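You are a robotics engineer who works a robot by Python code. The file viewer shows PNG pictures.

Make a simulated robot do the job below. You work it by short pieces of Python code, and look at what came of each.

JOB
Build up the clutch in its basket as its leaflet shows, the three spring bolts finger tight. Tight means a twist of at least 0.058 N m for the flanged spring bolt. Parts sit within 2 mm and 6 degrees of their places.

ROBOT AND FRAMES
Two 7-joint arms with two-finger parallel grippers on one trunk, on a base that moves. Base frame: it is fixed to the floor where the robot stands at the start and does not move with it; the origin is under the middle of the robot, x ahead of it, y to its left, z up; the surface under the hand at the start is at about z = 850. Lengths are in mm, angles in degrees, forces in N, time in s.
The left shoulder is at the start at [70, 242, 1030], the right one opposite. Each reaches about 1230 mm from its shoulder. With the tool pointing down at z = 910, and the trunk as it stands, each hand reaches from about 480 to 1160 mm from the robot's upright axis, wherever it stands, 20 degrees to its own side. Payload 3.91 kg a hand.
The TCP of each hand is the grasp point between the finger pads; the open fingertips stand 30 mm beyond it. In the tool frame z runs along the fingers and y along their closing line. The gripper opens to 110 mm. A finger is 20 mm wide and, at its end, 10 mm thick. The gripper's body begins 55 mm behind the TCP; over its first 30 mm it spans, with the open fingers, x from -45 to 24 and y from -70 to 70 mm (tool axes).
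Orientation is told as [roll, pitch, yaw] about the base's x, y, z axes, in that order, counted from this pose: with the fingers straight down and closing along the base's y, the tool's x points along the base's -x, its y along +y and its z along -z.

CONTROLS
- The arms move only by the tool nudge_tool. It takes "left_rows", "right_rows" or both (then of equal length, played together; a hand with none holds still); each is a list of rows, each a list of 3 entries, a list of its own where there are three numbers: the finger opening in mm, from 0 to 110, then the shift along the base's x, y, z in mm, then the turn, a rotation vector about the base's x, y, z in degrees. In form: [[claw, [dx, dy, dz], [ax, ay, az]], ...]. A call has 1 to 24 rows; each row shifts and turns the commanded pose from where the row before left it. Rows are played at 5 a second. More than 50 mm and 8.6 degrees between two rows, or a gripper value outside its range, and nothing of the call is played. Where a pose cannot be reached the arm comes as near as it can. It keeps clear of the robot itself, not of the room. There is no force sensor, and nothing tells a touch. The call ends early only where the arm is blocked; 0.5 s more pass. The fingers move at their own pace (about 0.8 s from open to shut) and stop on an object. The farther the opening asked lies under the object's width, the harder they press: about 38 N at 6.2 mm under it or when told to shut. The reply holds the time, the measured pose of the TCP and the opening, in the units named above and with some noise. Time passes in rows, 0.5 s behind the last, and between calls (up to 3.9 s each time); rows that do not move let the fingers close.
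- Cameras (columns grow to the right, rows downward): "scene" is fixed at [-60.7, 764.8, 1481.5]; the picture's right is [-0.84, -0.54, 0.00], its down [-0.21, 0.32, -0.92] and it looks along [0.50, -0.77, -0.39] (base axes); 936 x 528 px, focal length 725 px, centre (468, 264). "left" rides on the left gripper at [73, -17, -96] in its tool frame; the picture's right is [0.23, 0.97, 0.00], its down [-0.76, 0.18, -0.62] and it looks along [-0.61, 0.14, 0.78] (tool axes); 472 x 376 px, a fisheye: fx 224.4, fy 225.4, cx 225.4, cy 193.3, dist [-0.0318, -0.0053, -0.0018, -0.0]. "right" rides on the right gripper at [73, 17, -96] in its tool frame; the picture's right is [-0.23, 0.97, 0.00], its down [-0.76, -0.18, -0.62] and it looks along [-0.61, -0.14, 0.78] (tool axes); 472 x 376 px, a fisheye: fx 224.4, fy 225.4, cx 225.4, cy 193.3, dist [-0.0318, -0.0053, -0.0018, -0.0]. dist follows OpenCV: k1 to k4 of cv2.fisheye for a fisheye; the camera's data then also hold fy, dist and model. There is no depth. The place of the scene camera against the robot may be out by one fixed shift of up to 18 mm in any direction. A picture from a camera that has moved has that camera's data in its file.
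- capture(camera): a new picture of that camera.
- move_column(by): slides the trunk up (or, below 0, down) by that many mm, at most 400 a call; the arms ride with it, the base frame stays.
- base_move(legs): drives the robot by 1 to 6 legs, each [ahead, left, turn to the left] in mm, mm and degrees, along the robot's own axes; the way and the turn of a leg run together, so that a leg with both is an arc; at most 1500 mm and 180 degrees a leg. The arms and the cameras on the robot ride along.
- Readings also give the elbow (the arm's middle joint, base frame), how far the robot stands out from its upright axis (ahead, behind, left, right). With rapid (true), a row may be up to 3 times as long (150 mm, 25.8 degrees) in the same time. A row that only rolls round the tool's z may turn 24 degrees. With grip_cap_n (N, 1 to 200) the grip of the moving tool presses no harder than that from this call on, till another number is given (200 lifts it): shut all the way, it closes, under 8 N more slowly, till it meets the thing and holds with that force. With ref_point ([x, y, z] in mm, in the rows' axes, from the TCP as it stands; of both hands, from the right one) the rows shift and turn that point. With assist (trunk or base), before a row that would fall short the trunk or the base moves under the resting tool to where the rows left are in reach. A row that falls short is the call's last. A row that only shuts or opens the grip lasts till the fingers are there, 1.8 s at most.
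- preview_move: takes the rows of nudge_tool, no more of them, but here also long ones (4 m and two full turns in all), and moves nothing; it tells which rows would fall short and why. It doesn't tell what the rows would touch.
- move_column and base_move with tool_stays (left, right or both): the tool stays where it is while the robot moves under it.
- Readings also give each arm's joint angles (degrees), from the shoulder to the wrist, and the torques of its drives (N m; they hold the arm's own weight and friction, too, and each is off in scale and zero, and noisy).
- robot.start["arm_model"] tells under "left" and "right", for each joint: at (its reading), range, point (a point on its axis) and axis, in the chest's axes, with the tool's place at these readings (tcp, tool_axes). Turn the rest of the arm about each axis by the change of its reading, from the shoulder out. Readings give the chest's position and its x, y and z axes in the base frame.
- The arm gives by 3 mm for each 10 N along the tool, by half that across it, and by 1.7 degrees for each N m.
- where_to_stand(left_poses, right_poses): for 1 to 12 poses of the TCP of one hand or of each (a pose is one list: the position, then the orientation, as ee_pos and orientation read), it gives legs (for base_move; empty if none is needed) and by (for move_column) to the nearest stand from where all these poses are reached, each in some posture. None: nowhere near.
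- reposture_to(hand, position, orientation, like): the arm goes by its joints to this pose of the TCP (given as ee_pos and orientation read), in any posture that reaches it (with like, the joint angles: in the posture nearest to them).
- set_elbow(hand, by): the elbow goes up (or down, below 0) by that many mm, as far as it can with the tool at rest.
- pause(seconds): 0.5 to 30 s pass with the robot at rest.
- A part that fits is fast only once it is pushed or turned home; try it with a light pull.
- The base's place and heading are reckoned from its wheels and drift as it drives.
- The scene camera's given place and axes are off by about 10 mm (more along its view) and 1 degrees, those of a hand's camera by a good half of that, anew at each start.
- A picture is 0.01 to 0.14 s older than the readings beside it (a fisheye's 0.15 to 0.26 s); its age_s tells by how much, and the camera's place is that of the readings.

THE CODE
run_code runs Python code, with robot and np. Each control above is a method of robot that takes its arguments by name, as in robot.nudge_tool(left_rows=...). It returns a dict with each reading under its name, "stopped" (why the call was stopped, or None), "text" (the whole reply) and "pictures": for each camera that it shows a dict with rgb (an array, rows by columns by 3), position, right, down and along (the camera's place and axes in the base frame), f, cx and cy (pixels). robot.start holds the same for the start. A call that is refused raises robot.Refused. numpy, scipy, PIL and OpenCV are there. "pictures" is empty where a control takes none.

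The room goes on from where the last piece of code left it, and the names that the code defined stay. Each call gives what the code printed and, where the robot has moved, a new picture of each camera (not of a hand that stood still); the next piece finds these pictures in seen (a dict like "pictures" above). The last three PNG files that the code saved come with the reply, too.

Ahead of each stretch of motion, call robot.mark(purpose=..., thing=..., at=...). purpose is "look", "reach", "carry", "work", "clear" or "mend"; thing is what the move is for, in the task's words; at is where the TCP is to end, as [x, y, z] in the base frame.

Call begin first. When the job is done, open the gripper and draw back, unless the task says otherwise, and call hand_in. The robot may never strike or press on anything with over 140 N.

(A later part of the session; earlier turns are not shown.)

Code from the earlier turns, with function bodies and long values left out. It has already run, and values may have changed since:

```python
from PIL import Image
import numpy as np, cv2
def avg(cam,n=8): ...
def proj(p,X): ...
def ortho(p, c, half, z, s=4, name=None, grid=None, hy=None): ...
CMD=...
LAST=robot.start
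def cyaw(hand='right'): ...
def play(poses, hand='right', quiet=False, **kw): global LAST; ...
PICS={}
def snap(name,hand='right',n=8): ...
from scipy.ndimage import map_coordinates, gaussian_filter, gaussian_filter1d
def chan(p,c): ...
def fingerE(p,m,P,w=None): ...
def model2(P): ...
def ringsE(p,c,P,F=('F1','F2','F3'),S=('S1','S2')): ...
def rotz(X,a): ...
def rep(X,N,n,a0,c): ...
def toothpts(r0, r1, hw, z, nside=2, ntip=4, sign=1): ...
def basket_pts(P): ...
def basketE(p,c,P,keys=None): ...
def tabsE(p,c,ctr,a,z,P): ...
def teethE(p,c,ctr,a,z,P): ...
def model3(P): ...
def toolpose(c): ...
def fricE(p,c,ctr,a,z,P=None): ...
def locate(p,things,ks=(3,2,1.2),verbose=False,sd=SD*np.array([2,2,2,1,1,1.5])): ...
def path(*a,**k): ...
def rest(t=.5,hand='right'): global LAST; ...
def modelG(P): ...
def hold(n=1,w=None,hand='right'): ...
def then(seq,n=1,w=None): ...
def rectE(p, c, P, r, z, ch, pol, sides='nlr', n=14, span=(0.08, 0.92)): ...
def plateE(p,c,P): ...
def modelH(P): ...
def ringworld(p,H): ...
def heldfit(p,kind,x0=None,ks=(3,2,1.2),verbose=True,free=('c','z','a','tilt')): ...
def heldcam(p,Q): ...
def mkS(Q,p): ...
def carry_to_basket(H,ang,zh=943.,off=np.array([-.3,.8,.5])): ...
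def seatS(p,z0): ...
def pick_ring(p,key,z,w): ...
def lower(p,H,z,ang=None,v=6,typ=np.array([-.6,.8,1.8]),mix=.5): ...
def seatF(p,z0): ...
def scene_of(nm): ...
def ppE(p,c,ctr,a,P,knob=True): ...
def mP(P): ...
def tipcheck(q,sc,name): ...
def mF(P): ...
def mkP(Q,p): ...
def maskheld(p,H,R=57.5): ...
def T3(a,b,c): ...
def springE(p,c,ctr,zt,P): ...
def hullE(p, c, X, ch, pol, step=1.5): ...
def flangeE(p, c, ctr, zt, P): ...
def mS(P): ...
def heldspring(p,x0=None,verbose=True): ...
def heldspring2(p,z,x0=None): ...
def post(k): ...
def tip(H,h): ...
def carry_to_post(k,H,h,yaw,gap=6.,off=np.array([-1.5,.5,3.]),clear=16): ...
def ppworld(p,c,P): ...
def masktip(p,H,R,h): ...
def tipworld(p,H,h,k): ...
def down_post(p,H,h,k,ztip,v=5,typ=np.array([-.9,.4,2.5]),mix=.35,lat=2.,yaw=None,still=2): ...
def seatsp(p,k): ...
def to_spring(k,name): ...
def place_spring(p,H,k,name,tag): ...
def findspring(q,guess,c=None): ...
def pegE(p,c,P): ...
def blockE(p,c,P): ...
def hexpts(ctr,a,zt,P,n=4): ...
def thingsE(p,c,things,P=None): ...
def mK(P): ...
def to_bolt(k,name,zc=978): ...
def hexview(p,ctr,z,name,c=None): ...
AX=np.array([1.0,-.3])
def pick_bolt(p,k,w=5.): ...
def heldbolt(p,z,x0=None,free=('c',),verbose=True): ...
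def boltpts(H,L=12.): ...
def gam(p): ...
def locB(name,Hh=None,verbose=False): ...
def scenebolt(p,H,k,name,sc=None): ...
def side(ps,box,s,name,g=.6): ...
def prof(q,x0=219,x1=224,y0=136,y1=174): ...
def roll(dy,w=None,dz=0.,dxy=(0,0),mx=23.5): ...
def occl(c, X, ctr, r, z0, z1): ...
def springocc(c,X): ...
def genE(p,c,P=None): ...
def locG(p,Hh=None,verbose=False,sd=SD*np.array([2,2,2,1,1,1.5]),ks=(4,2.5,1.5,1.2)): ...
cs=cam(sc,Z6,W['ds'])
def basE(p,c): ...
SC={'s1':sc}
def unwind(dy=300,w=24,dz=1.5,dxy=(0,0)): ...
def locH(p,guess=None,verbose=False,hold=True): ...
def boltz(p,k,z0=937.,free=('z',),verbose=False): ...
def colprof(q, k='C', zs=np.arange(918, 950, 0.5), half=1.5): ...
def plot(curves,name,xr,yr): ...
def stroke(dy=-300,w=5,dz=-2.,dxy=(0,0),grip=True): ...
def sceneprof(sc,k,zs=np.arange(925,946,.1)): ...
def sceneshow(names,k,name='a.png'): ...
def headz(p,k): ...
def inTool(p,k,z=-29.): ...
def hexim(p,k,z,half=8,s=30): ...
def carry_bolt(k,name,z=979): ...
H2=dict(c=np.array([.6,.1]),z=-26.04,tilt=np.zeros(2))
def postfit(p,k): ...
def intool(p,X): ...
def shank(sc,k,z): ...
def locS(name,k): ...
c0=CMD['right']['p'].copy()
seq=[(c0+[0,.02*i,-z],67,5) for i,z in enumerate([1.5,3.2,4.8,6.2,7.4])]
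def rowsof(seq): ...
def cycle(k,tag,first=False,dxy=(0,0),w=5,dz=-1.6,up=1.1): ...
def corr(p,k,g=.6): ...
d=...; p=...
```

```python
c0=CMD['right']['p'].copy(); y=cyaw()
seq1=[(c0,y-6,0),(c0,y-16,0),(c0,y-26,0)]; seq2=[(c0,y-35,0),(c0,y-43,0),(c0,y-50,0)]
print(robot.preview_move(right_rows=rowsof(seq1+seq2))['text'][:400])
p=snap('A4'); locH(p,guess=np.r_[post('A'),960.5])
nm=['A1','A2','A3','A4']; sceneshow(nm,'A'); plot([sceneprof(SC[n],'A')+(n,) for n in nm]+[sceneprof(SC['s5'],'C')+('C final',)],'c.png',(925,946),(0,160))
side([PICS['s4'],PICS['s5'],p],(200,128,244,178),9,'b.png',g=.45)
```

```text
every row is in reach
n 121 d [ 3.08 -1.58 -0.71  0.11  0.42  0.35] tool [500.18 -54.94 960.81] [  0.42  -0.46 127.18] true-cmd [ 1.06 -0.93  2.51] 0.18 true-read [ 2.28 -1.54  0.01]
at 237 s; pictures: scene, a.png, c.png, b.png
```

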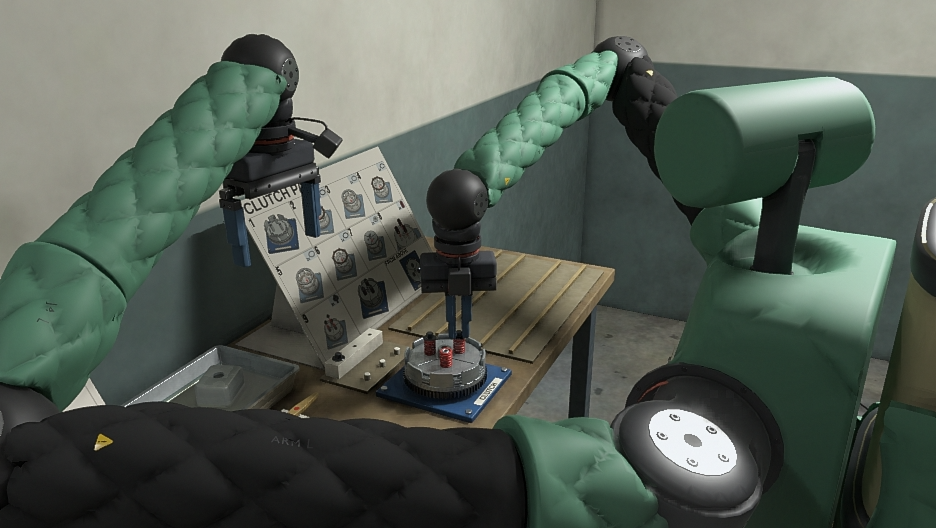

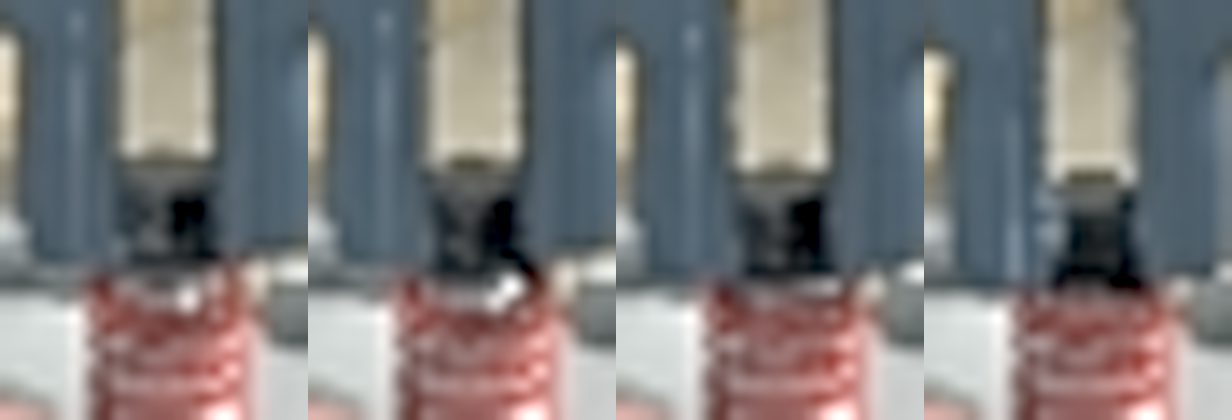

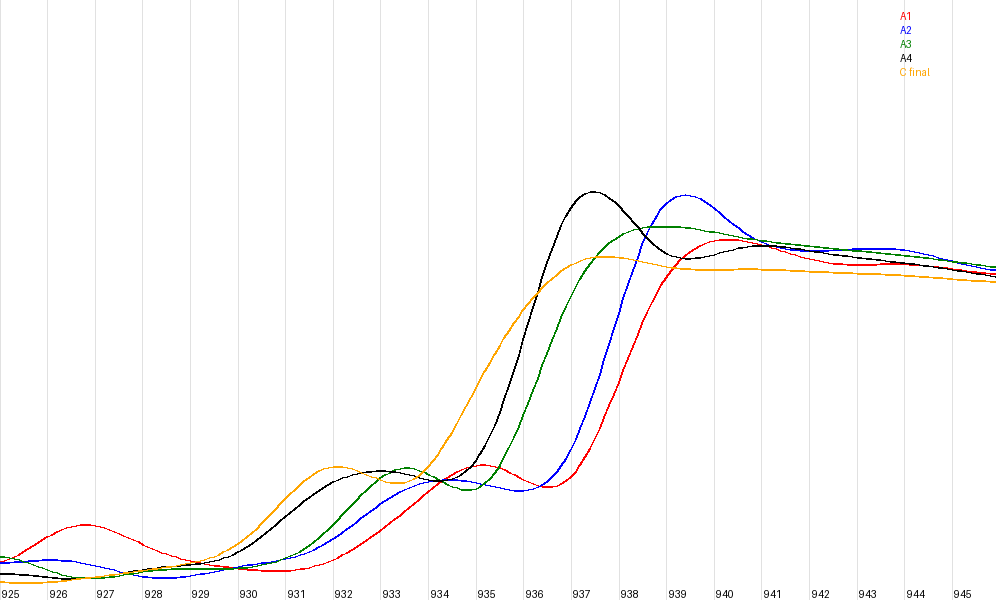

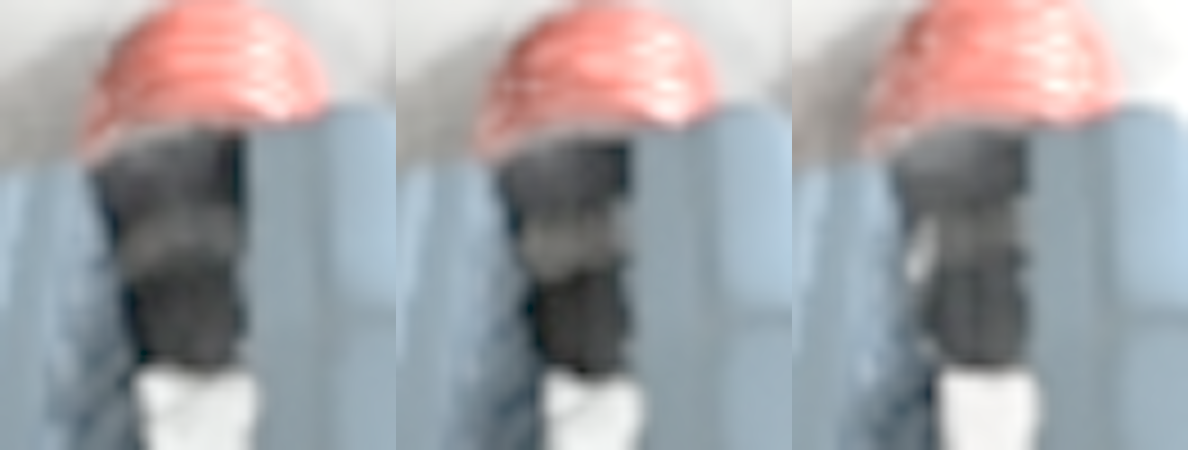

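```python
play(then(seq1,2)); p=snap('A4a'); locH(p,guess=np.r_[post('A'),960.5]); SC['A4a']=avg('scene',10)
play(then(seq2,2)); p=snap('A4b'); locH(p,guess=np.r_[post('A'),960.5]); SC['A4b']=avg('scene',10)
side([PICS[n] for n in ('A4','A4a','A4b')],(200,128,244,178),9,'b.png',g=.45)
def hexim(p,k,z,half=8,s=28,lo=None):
    c=dict(p['c']); c['rgb']=p['rgbf'].astype(np.float32); im=ortho(c,post(k),half,z,s=s).mean(-1); m=np.median(im[len(im)//2-50:len(im)//2+50,len(im)//2-50:len(im)//2+50]); return np.clip((im-m)*6+110,0,255).astype(np.uint8)
Image.fromarray(np.concatenate([hexim(PICS[n],'A',936.3) for n in ('A4','A4a','A4b')],1)).save('a.png')
```

```text
t 238.1 stop None pos [498.1, -53.5, 960.8] ori [0.3, 0.0, 101.1] w 8.8 | cmd [499.12 -54.01 958.3 ] -259.0
   q [128.6, 35.6, -112.7, 134.0, -65.9, 70.7, 166.9] tau [36.4, -5.44, 18.23, -7.71, 0.01, -0.18, -0.1] chest [9.7, 0.1, 1029.2]
n 140 d [ 0.9  -1.68  0.31 -0.13  0.14 -0.19] tool [499.49 -54.82 960.66] [ 4.2000e-01 -5.0000e-02  1.0098e+02] true-cmd [ 0.36 -0.81  2.36] -0.02 true-read [ 1.39 -1.32 -0.14]
t 239.8 stop None pos [498.1, -53.3, 960.5] ori [0.0, -0.1, 77.0] w 8.8 | cmd [499.12 -54.01 958.3 ] -283.0
   q [152.9, 20.0, -138.5, 134.2, -47.3, 46.5, 173.3] tau [30.56, -1.13, 12.9, -8.43, 0.28, 0.21, 0.04] chest [7.6, 1.6, 1030.0]
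n 158 d [ 1.05 -1.01 -0.93 -0.11 -0.1  -0.14] tool [498.57 -54.6  960.18] [-0.2  -0.1  76.82] true-cmd [-0.55 -0.59  1.88] -0.18 true-read [ 0.47 -1.3  -0.32]
at 240 s; pictures: scene, right, b.png, a.png
```

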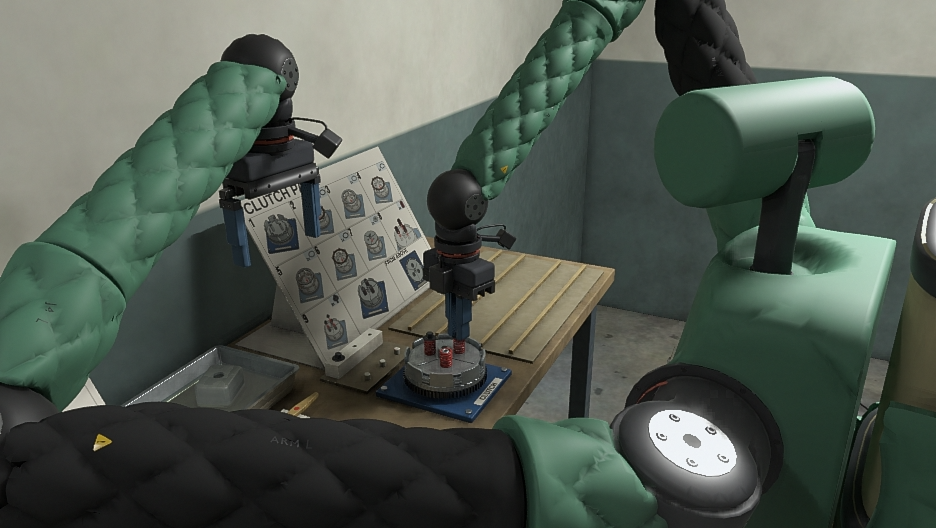

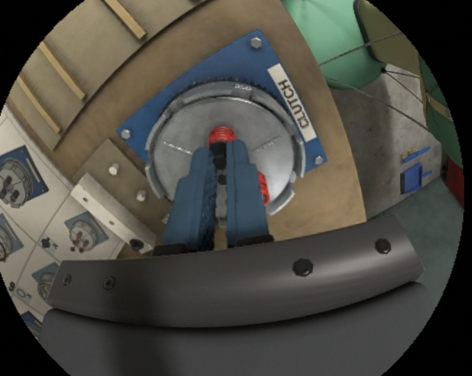

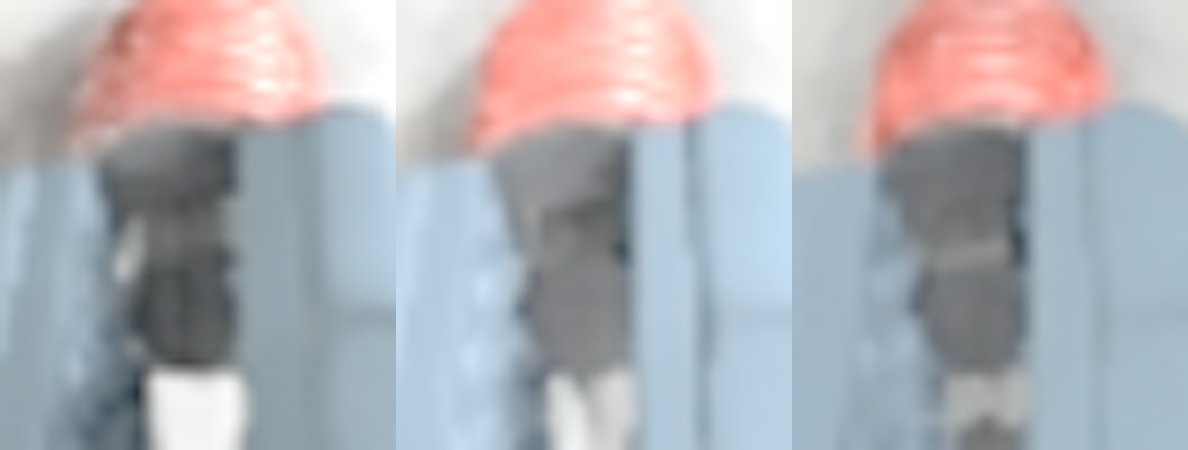

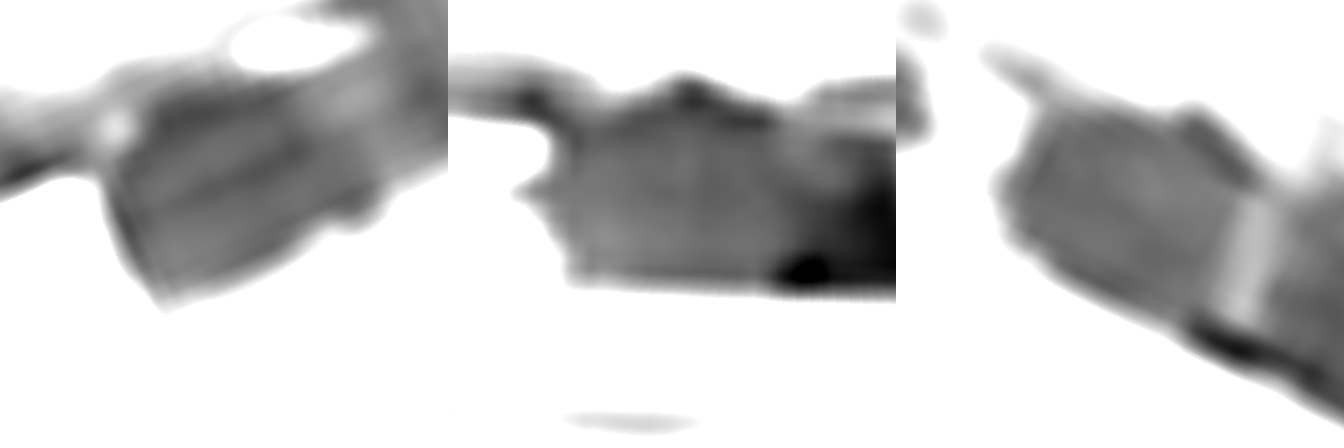

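```python
play(then(unwind(dy=300,dz=.9),2))
p=locS('A5','A'); print(headz(p,'A')); boltz(p,'A',z0=936.)
side([PICS['A3'],p],(200,128,244,178),12,'b.png')
Image.fromarray(np.concatenate([hexim(PICS[n],'A',z) for n,z in (('A3',937),('A4b',936.3),('A5',936.))],1)).save('a.png')
qq=PICS['A5']; print('C seen from here',headz(qq,'C')); boltz(qq,'C',z0=935.)
```

```text
t 244.3 stop None pos [496.8, -54.5, 961.3] ori [-0.1, 0.1, 17.1] w 23.6 | cmd [499.12 -54.01 959.2 ] 17.0
   q [113.9, 38.7, -97.2, 134.1, -71.5, 83.2, -104.1] tau [36.05, -3.9, 18.2, -4.89, 0.12, -0.22, -0.01] chest [8.7, 1.1, 1030.6]
d [ 0.93 -0.4   0.64  0.13  0.14 -0.14] tool [498.49 -53.7  961.57] [-0.07  0.23 16.95] true-cmd [-0.63  0.31  2.37] -0.05 true-read [1.69 0.8  0.27]
bolt in tool [ 0.46 -0.69]
(np.float64(937.6), np.float64(926.05))
head top 935.46 flange bottom 926.84 off [0. 0.] r 10.13
C seen from here (np.float64(943.65), np.float64(938.1))
head top 936.3 flange bottom 927.68 off [0. 0.] r 10.13
at 244 s; pictures: scene, right, b.png, a.png
```

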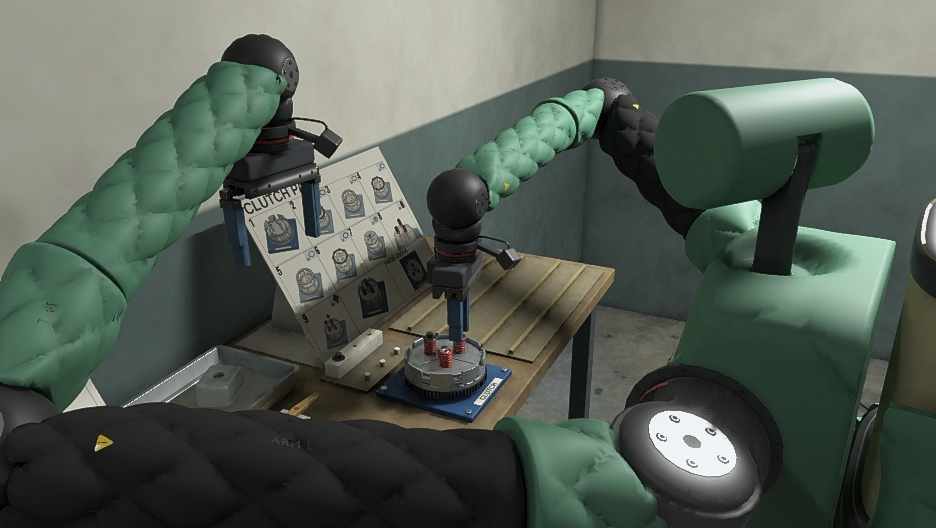

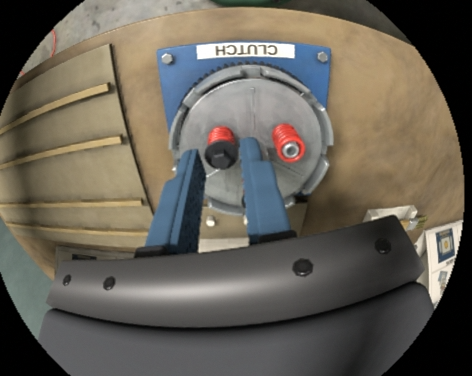

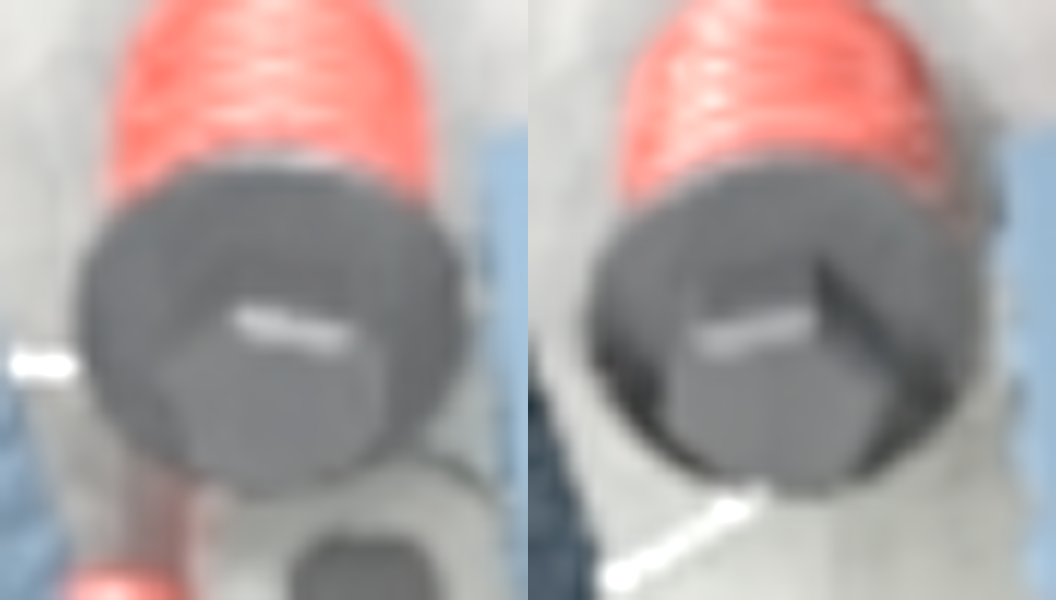

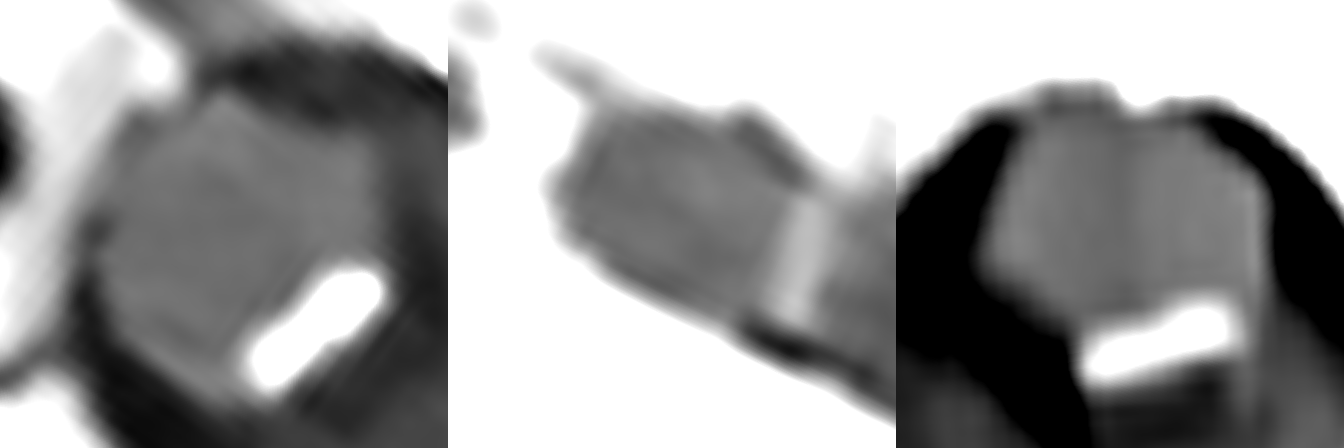

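```python
c0=CMD['right']['p'].copy(); y=cyaw(); c1=c0+[.15,-.3,-.8]
play(then([(c0,y,0),(c1,y-6,0),(c1,y-14,0),(c1,y-20,0)],2)); p=locS('A6','A')
play(then([(c1,y-26,0),(c1,y-34,0),(c1,y-40,0)],2)); p=locS('A7','A')
side([PICS[n] for n in ('A5','A6','A7')],(200,128,244,178),9,'b.png',g=.45)
Image.fromarray(np.concatenate([hexim(PICS[n],'A',936.) for n in ('A5','A6','A7')],1)).save('a.png')
```

```text
t 245.8 stop None pos [497.1, -54.6, 961.1] ori [-0.2, 0.1, -2.9] w 8.7 | cmd [499.27 -54.31 958.4 ] -3.0
   q [115.4, 38.6, -99.0, 134.1, -71.1, 81.8, -84.5] tau [36.05, -3.92, 17.33, -6.14, 0.11, -0.16, -0.07] chest [9.5, 1.1, 1030.7]
d [ 1.14 -0.41 -0.29  0.02  0.23  0.19] tool [498.27 -53.94 960.86] [-0.1   0.32 -2.65] true-cmd [-1.01  0.37  2.46] 0.35 true-read [ 1.17  0.66 -0.24]
bolt in tool [ 0.94 -0.26]
t 246.9 stop None pos [497.2, -54.6, 961.0] ori [-0.1, 0.2, -23.0] w 8.7 | cmd [499.27 -54.31 958.4 ] -23.0
   q [117.3, 38.4, -100.9, 134.1, -70.4, 80.2, -65.0] tau [35.07, -5.25, 17.54, -4.65, 0.44, -0.05, -0.08] chest [9.9, 1.3, 1030.3]
d [-0.06  0.06  0.1   0.09  0.23  0.33] tool [498.39 -53.62 960.74] [ -0.17   0.34 -22.72] true-cmd [-0.88  0.69  2.34] 0.28 true-read [ 1.19  0.98 -0.26]
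bolt in tool [ 1.02 -0.29]
at 247 s; pictures: scene, right, b.png, a.png
```

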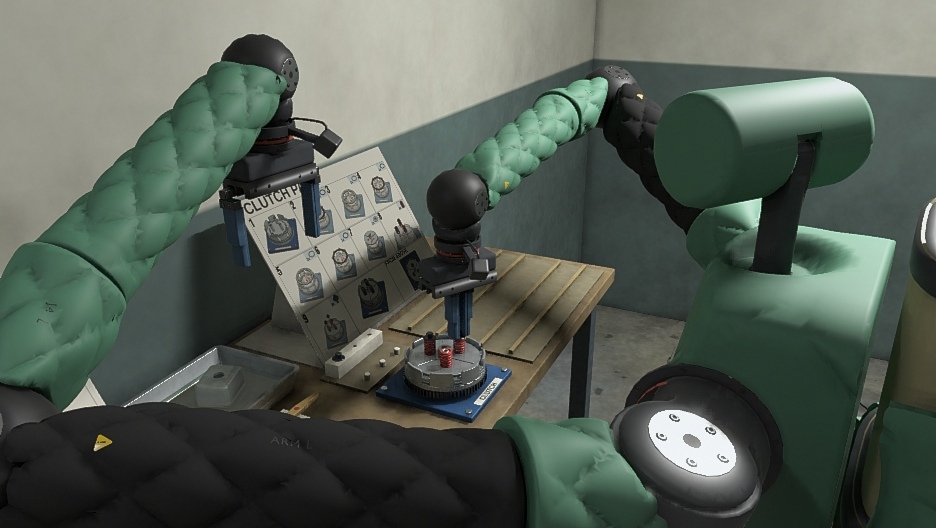

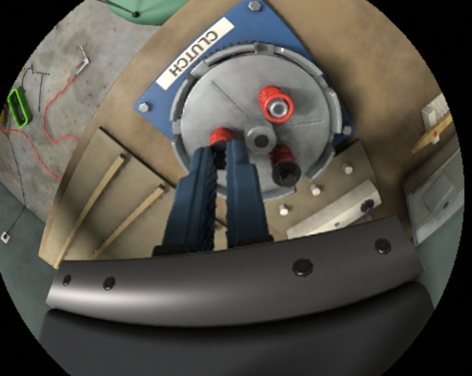

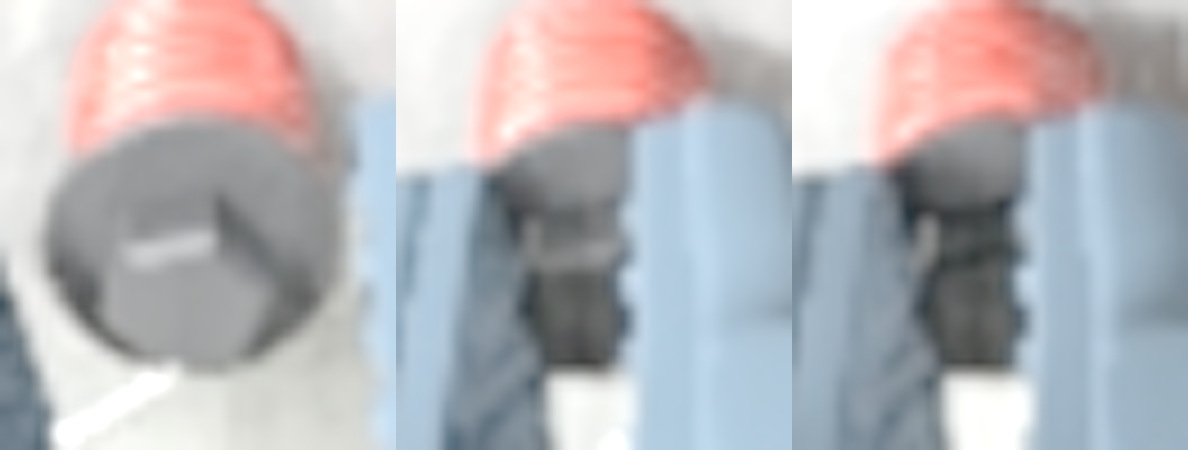

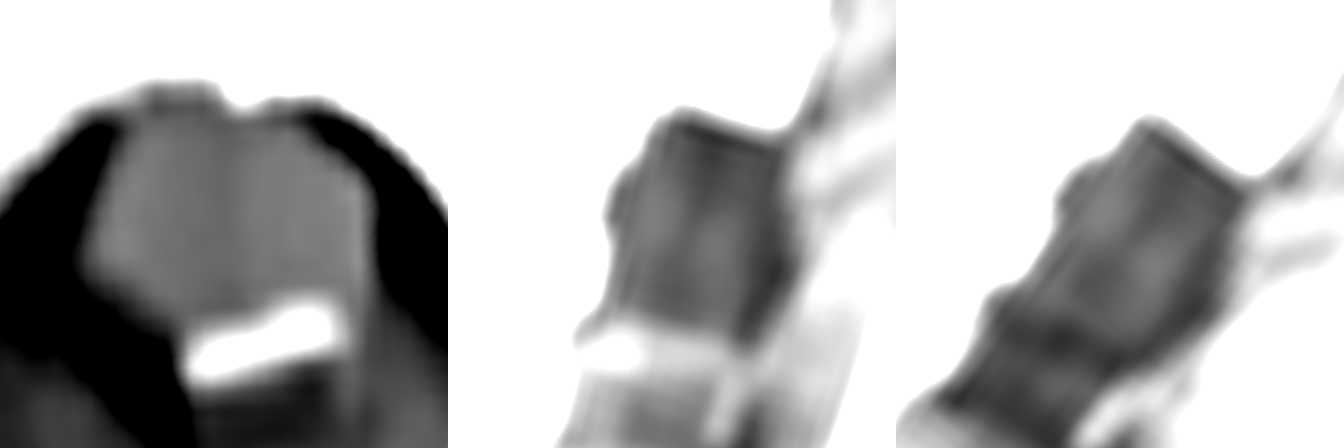

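```python
def step(a=40,dz=0.):
    c1=CMD['right']['p']+[0,0,dz]; y=cyaw()
    return then([(c1,y-8,0),(c1,y-8-(a-8)*.55,0),(c1,y-a,0)],2)
names=[]
for i in range(5):
    r=play(step(40,-.1)); n='A8%d'%i; p=snap(n); locH(p,guess=np.r_[post('A'),960.5]); names.append(n)
    if r['right_width']>9.15 or r['stopped']: break
side([PICS[n] for n in names],(205,128,239,178),int(min(12,38/len(names))),'b.png',g=.45)
sc=avg('scene',10); SC['A8']=sc; u=proj(cs,np.r_[post('C'),925]).astype(int); side([sc],(u[0]-22,u[1]-22,u[0]+50,u[1]+30),14,'a.png',g=.7)
```

```text
t 248.0 stop None pos [497.3, -54.5, 960.9] ori [0.0, 0.2, -62.9] w 8.7 | cmd [499.27 -54.31 958.3 ] -63.0
   q [121.2, 37.8, -105.1, 134.2, -69.1, 76.8, -26.3] tau [35.41, -3.81, 17.29, -3.93, 0.56, 0.24, 0.08] chest [9.9, 1.4, 1030.7]
n 228 d [ 0.84  0.93 -0.56  0.06  0.23  0.9 ] tool [498.8  -53.04 960.91] [ -0.3    0.27 -62.07] true-cmd [-0.48  1.27  2.61] 0.93 true-read [1.5  1.46 0.01]
t 249.1 stop None pos [497.3, -54.6, 960.8] ori [0.0, 0.3, -102.8] w 8.7 | cmd [499.27 -54.31 958.2 ] -103.0
   q [125.6, 36.7, -109.7, 134.3, -67.7, 73.0, 12.2] tau [35.08, -5.91, 16.05, -6.11, 0.79, 0.2, -0.05] chest [8.8, -0.2, 1031.3]
n 207 d [0.91 1.81 0.15 0.07 0.44 0.99] tool [499.9  -53.14 960.91] [  -0.36    0.2  -101.78] true-cmd [0.63 1.17 2.71] 1.22 true-read [2.6  1.46 0.11]
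t 250.2 stop None pos [497.4, -54.2, 962.3] ori [0.1, 0.1, -143.0] w 8.7 | cmd [499.27 -54.31 958.1 ] -143.0
   q [130.7, 34.9, -114.9, 134.2, -65.5, 68.8, 50.3] tau [35.02, -4.14, 16.55, -4.51, 0.66, 0.22, -0.17] chest [9.6, 1.2, 1030.5]
n 187 d [ 2.78 -0.45 -0.66  0.35  0.66  0.88] tool [500.68 -53.89 960.93] [  -0.68   -0.16 -142.05] true-cmd [1.4  0.42 2.83] 0.95 true-read [ 3.28  0.31 -1.37]
t 251.3 stop None pos [497.4, -54.3, 962.2] ori [-0.1, 0.1, 177.0] w 8.7 | cmd [499.27 -54.31 958.  ] -183.0
   q [136.0, 32.7, -120.5, 134.2, -62.8, 64.0, 87.9] tau [32.34, -5.62, 14.89, -5.76, 0.4, -0.02, -0.05] chest [9.5, 1.1, 1030.7]
n 178 d [ 5.27 -1.18 -1.42  0.71  0.77  0.8 ] tool [501.14 -55.17 960.54] [ -0.78  -0.78 177.82] true-cmd [ 1.86 -0.86  2.54] 0.82 true-read [ 3.74 -0.87 -1.66]
t 252.5 stop None pos [497.3, -54.4, 962.1] ori [-0.2, 0.3, 137.0] w 8.7 | cmd [499.27 -54.31 957.9 ] -223.0
   q [142.3, 29.0, -127.0, 134.3, -58.9, 58.0, 124.2] tau [32.21, -6.1, 15.63, -7.33, 0.67, 0.28, 0.05] chest [9.4, 1.2, 1030.2]
n 131 d [ 2.54 -0.92 -0.22  0.1   0.26  0.08] tool [500.04 -55.07 960.41] [-8.0000e-02  5.0000e-02  1.3729e+02] true-cmd [ 0.76 -0.76  2.51] 0.29 true-read [ 2.74 -0.67 -1.69]
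at 253 s; pictures: scene, right, b.png, a.png
```

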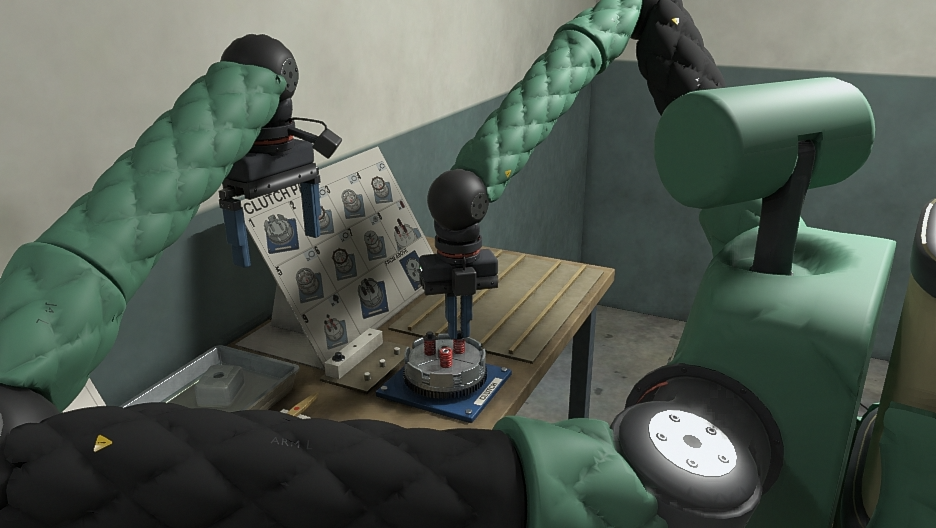

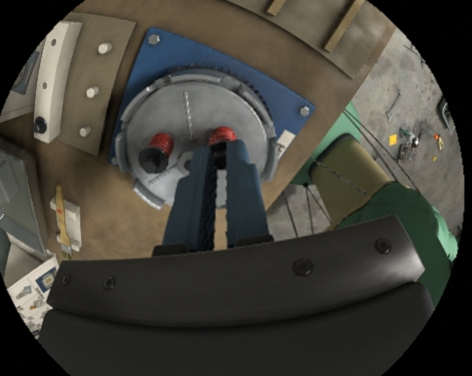

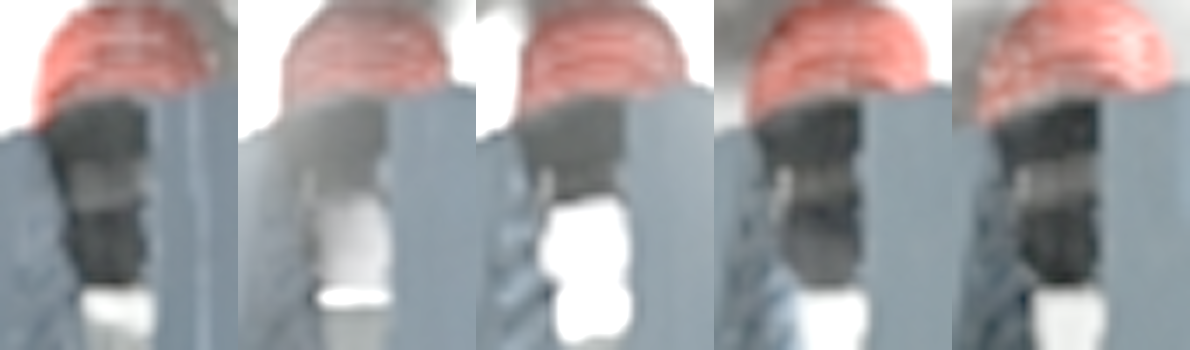

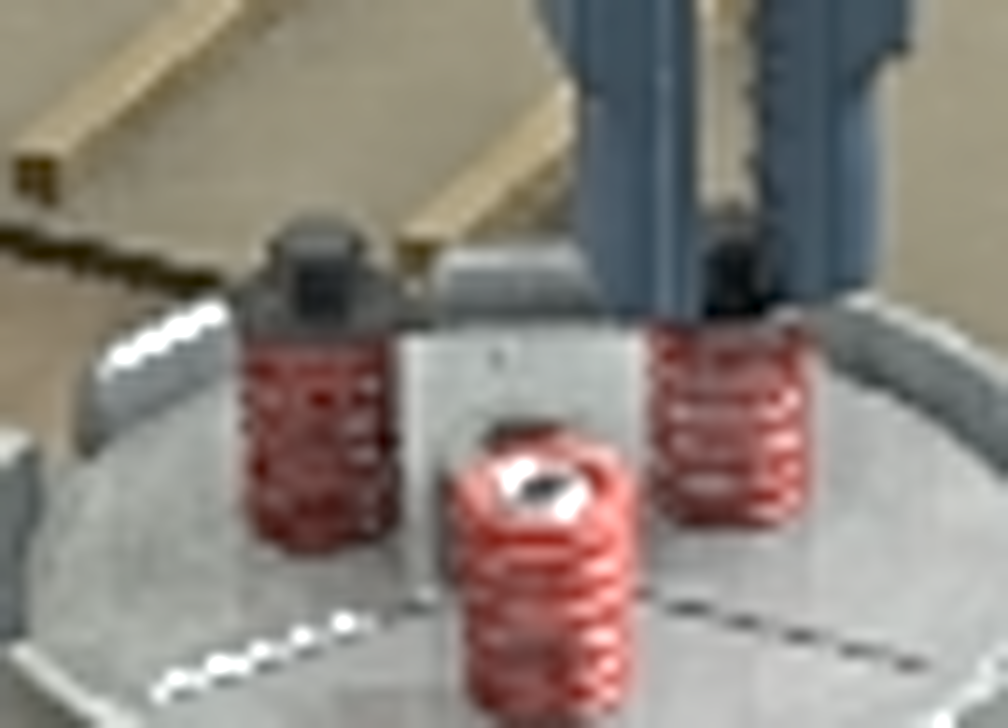

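```python
def sceneprof(sc,k,zs=np.arange(920,946,.1),hw=3,off=0.,r=4.9):
    ctr=post(k); d=cs['position'][:2]-ctr; d/=np.linalg.norm(d); t=np.array([-d[1],d[0]]); v=0
    for s in np.linspace(-hw,hw,7)+off:
        X=np.c_[np.tile(ctr-d*r+t*s,(len(zs),1)),zs]; uv=proj(cs,X); v=v+map_coordinates(chan(sc,'gray'),[uv[:,1],uv[:,0]],order=3)/7
    return zs,v
plot([sceneprof(SC[n],'A',hw=1.5)+(n,) for n in ('A2','A3','A4','A8')]+[sceneprof(SC['A8'],'C',hw=1.5)+('C now',),sceneprof(SC['s5'],'C',hw=1.5)+('C s5',)],'c.png',(920,946),(0,160))
def redprof(sc,k,zs=np.arange(918,934,.1)):
    ctr=post(k); d=cs['position'][:2]-ctr; d/=np.linalg.norm(d); t=np.array([-d[1],d[0]]); v=0
    for s in np.linspace(-2.5,2.5,7):
        X=np.c_[np.tile(ctr+d*10+t*s,(len(zs),1)),zs]; uv=proj(cs,X); v=v+map_coordinates(chan(sc,'redlin'),[uv[:,1],uv[:,0]],order=3)/7
    return zs,v
plot([redprof(SC[n],'A')+(n,) for n in ('A2','A3','A4','A8')]+[redprof(SC['A8'],'C')+('C now',),redprof(SC['s5'],'C')+('C s5',),redprof(SC['s4'],'C')+('C s4',)],'b.png',(918,934),(-20,160))
sceneshow(['A3','A4','A8'],'A')
```

```text
at 253 s; pictures: c.png, b.png, a.png
```

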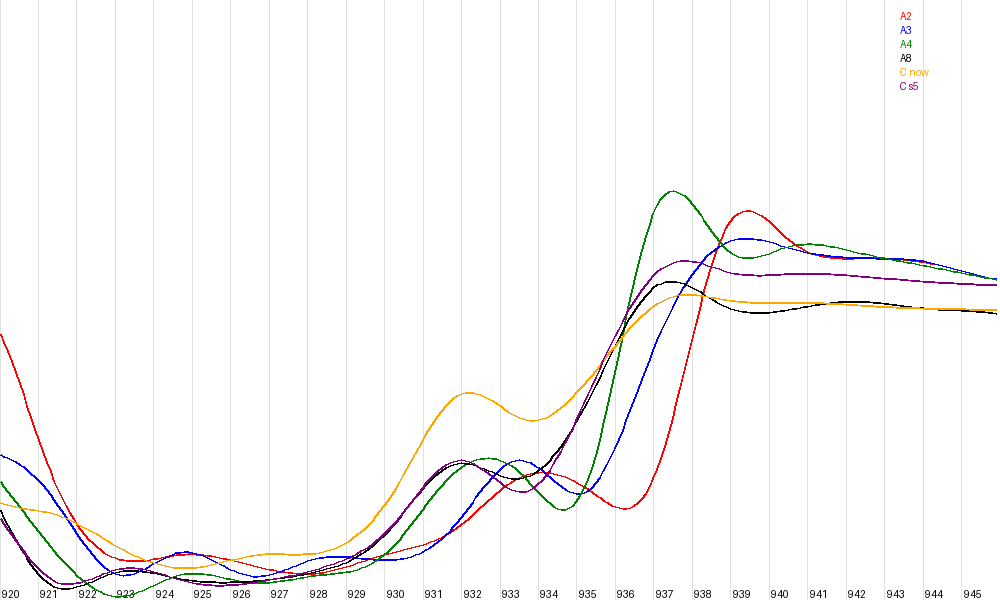

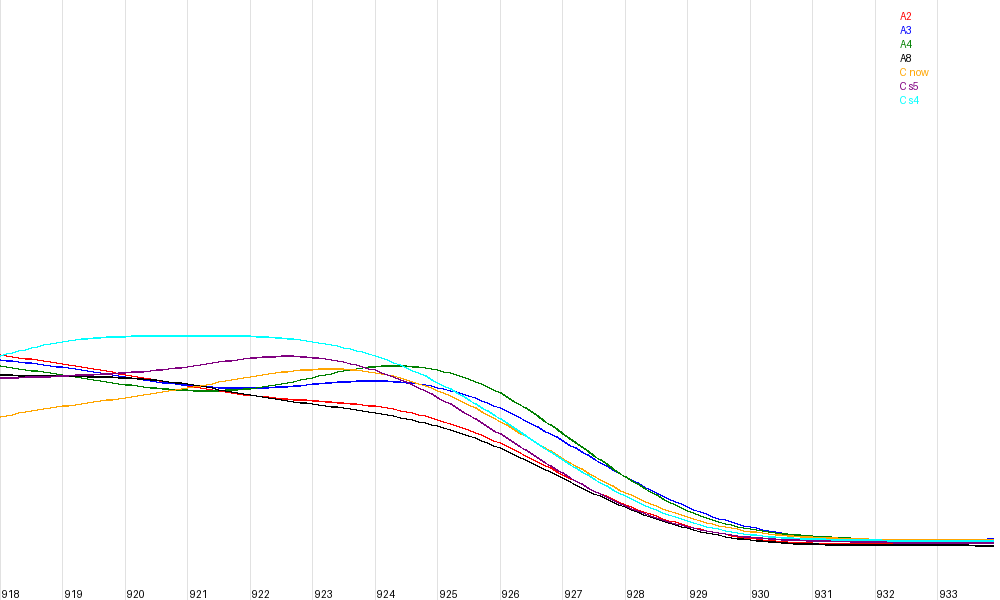

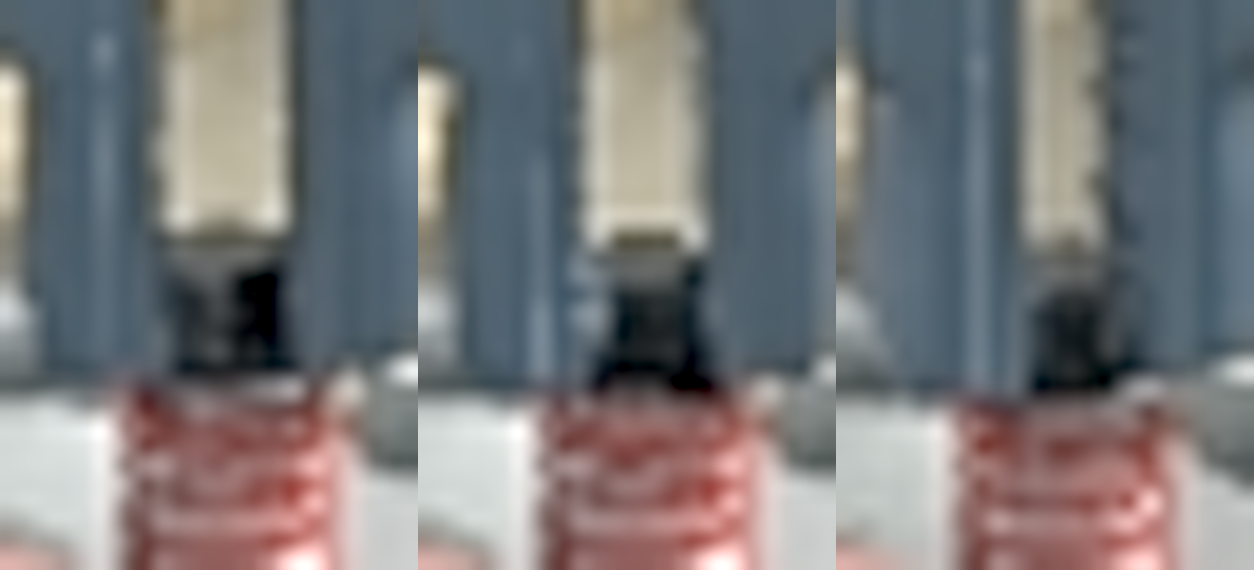

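```python
play(then(unwind(dy=300,dz=.8,dxy=(0,.1)),2))
p=locS('A9','A'); print(headz(p,'A')); boltz(p,'A',z0=935.5)
side([PICS['A3'],p],(200,128,244,178),12,'b.png')
Image.fromarray(np.concatenate([hexim(PICS[n],'A',z) for n,z in (('A3',937),('A9',935.5))],1)).save('a.png')
```

```text
t 256.5 stop None pos [497.3, -54.1, 962.5] ori [0.1, -0.1, 77.3] w 23.5 | cmd [499.27 -54.21 958.7 ] 77.0
   q [107.9, 39.1, -91.3, 134.1, -73.4, 87.5, -163.0] tau [36.89, -3.74, 17.53, -3.99, 0.35, -0.08, -0.09] chest [9.7, 0.7, 1030.8]
d [-0.28 -2.18  0.75  0.03  0.11 -0.55] tool [498.67 -55.13 961.25] [ 2.700e-01 -6.000e-02  7.689e+01] true-cmd [-0.6  -0.92  2.55] -0.11 true-read [ 1.37 -1.03 -1.25]
bolt in tool [ 0.86 -0.29]
(np.float64(936.75), np.float64(928.9))
head top 934.9 flange bottom 926.28 off [0. 0.] r 10.13
at 257 s; pictures: scene, right, b.png, a.png
```

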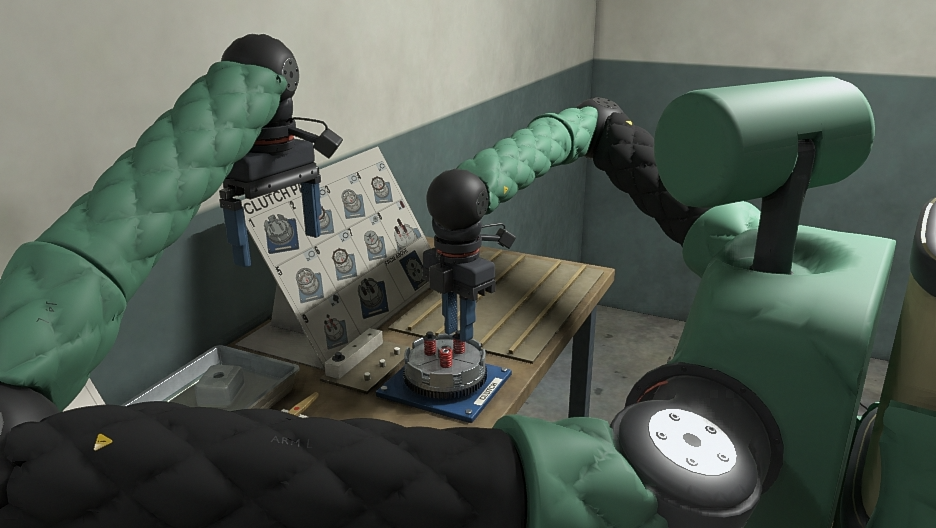

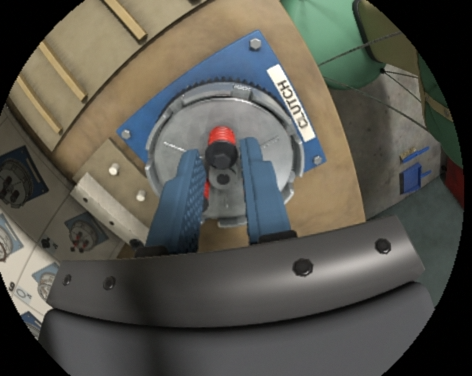

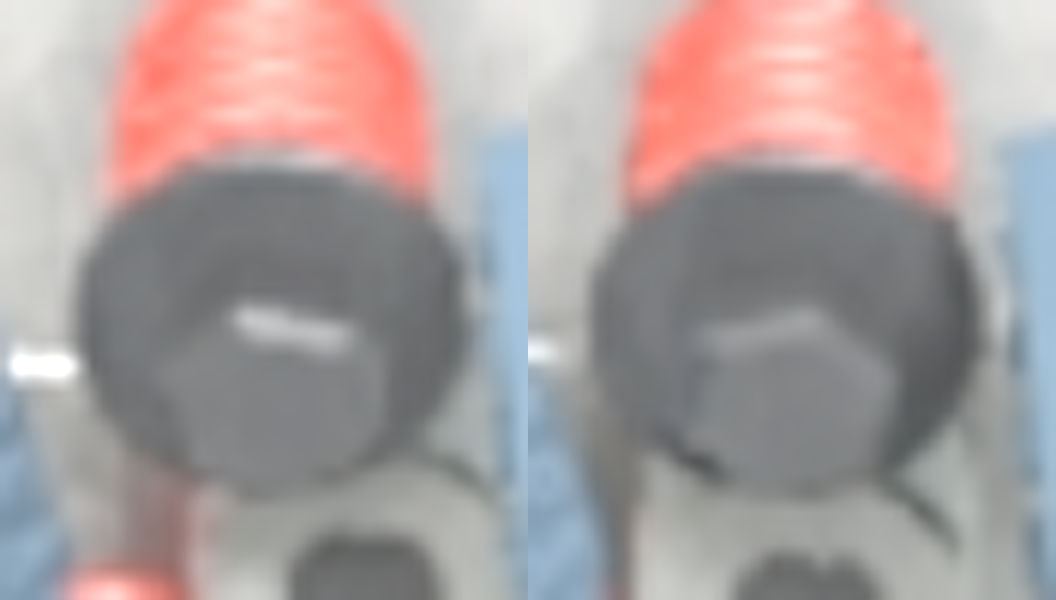

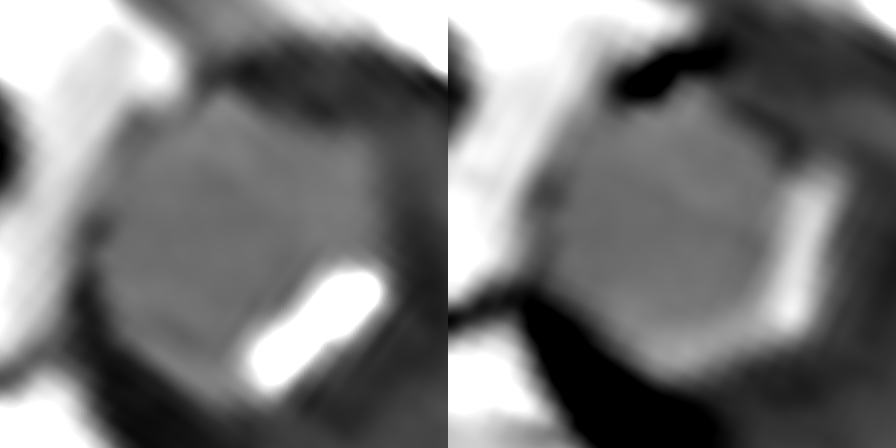

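```python
def step(a=75,dz=0.,grip=False):
    c0=CMD['right']['p'].copy(); c1=c0+[0,0,dz]; y=cyaw(); n=int(np.ceil((a-8)/18))
    return then(([(c0,y,0)] if grip else [])+[(c1,y-8,0)]+[(c1,y-8-(a-8)*(i+1)/n,0) for i in range(n)],2)
names=[]
for i in range(4):
    r=play(step(75,-1. if i==0 else -.2,grip=i==0)); n='A10%d'%i; p=snap(n); locH(p,guess=np.r_[post('A'),960.3]); names.append(n); SC[n]=avg('scene',8)
    if r['right_width']>8.95 or r['stopped']: break
side([PICS[n] for n in names],(205,128,239,178),int(min(12,38/len(names))),'b.png',g=.45)
sceneshow(['A8']+names,'A')
```

```text
t 258.7 stop None pos [497.7, -54.5, 960.4] ori [-0.4, 0.1, 2.0] w 9.6 | cmd [499.27 -54.21 957.7 ] 2.0
   q [114.9, 38.5, -98.4, 134.1, -71.3, 82.4, -89.1] tau [36.3, -5.44, 17.09, -4.05, 0.08, -0.81, -0.28] chest [8.5, 0.1, 1027.9]
n 208 d [ 0.55 -1.55 -0.09  0.01  0.21  0.26] tool [497.81 -53.94 960.01] [-0.28  0.24  2.22] true-cmd [-1.46  0.27  2.31] 0.22 true-read [ 0.11  0.56 -0.39]
at 259 s; pictures: scene, right, b.png, a.png
```

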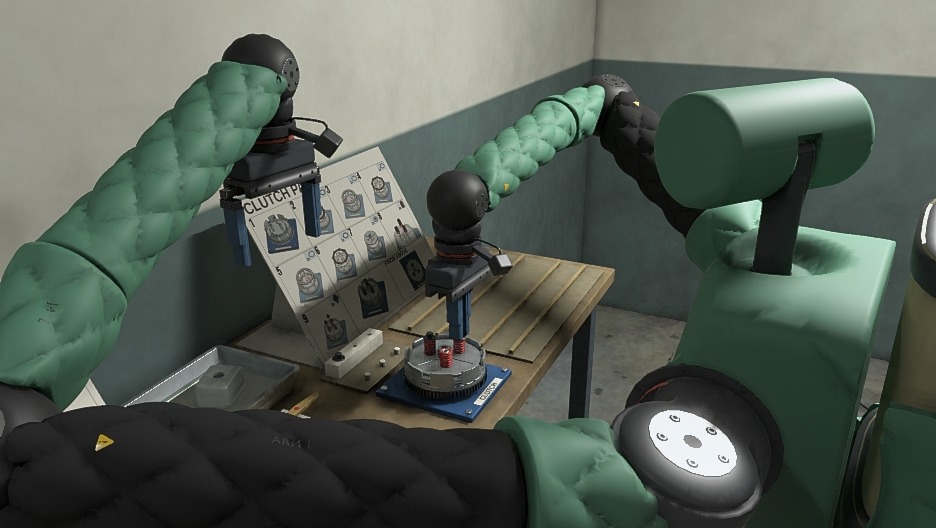

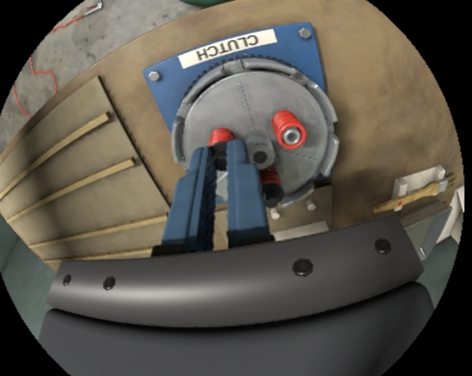

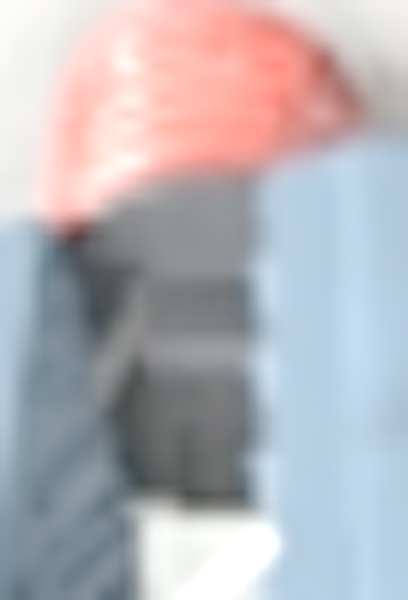

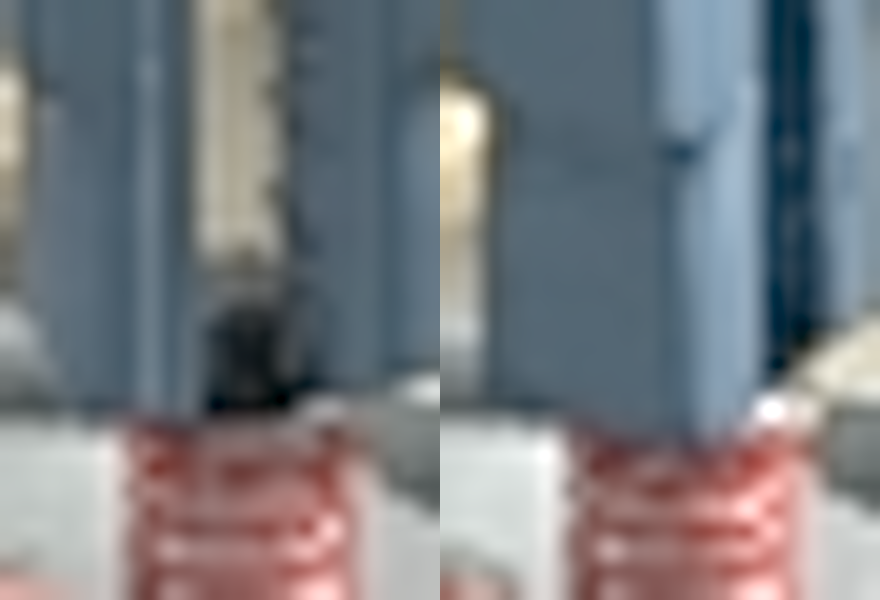

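```python
r=play(step(30,0.)); p=snap('A11'); locH(p,guess=np.r_[post('A'),960.])
side([PICS[n] for n in ('A6','A100','A11')],(205,128,239,178),12,'b.png',g=.45)
Image.fromarray(np.concatenate([hexim(PICS[n],'A',935.5) for n in ('A9','A100','A11')],1)).save('a.png')
```

```text
t 259.8 stop None pos [497.6, -54.3, 960.3] ori [0.0, -0.1, -27.6] w 9.6 | cmd [499.27 -54.21 957.7 ] -28.0
   q [117.4, 38.3, -101.3, 134.3, -70.7, 79.8, -60.2] tau [36.79, -3.97, 17.81, -5.45, 0.56, 0.28, -0.06] chest [9.3, 1.1, 1031.0]
n 222 d [ 0.37 -0.08 -0.61 -0.13  0.17  0.49] tool [497.71 -53.2  959.91] [ -0.18   0.12 -27.23] true-cmd [-1.57  1.01  2.21] 0.77 true-read [ 0.11  1.1  -0.39]
at 260 s; pictures: scene, right, b.png, a.png
```

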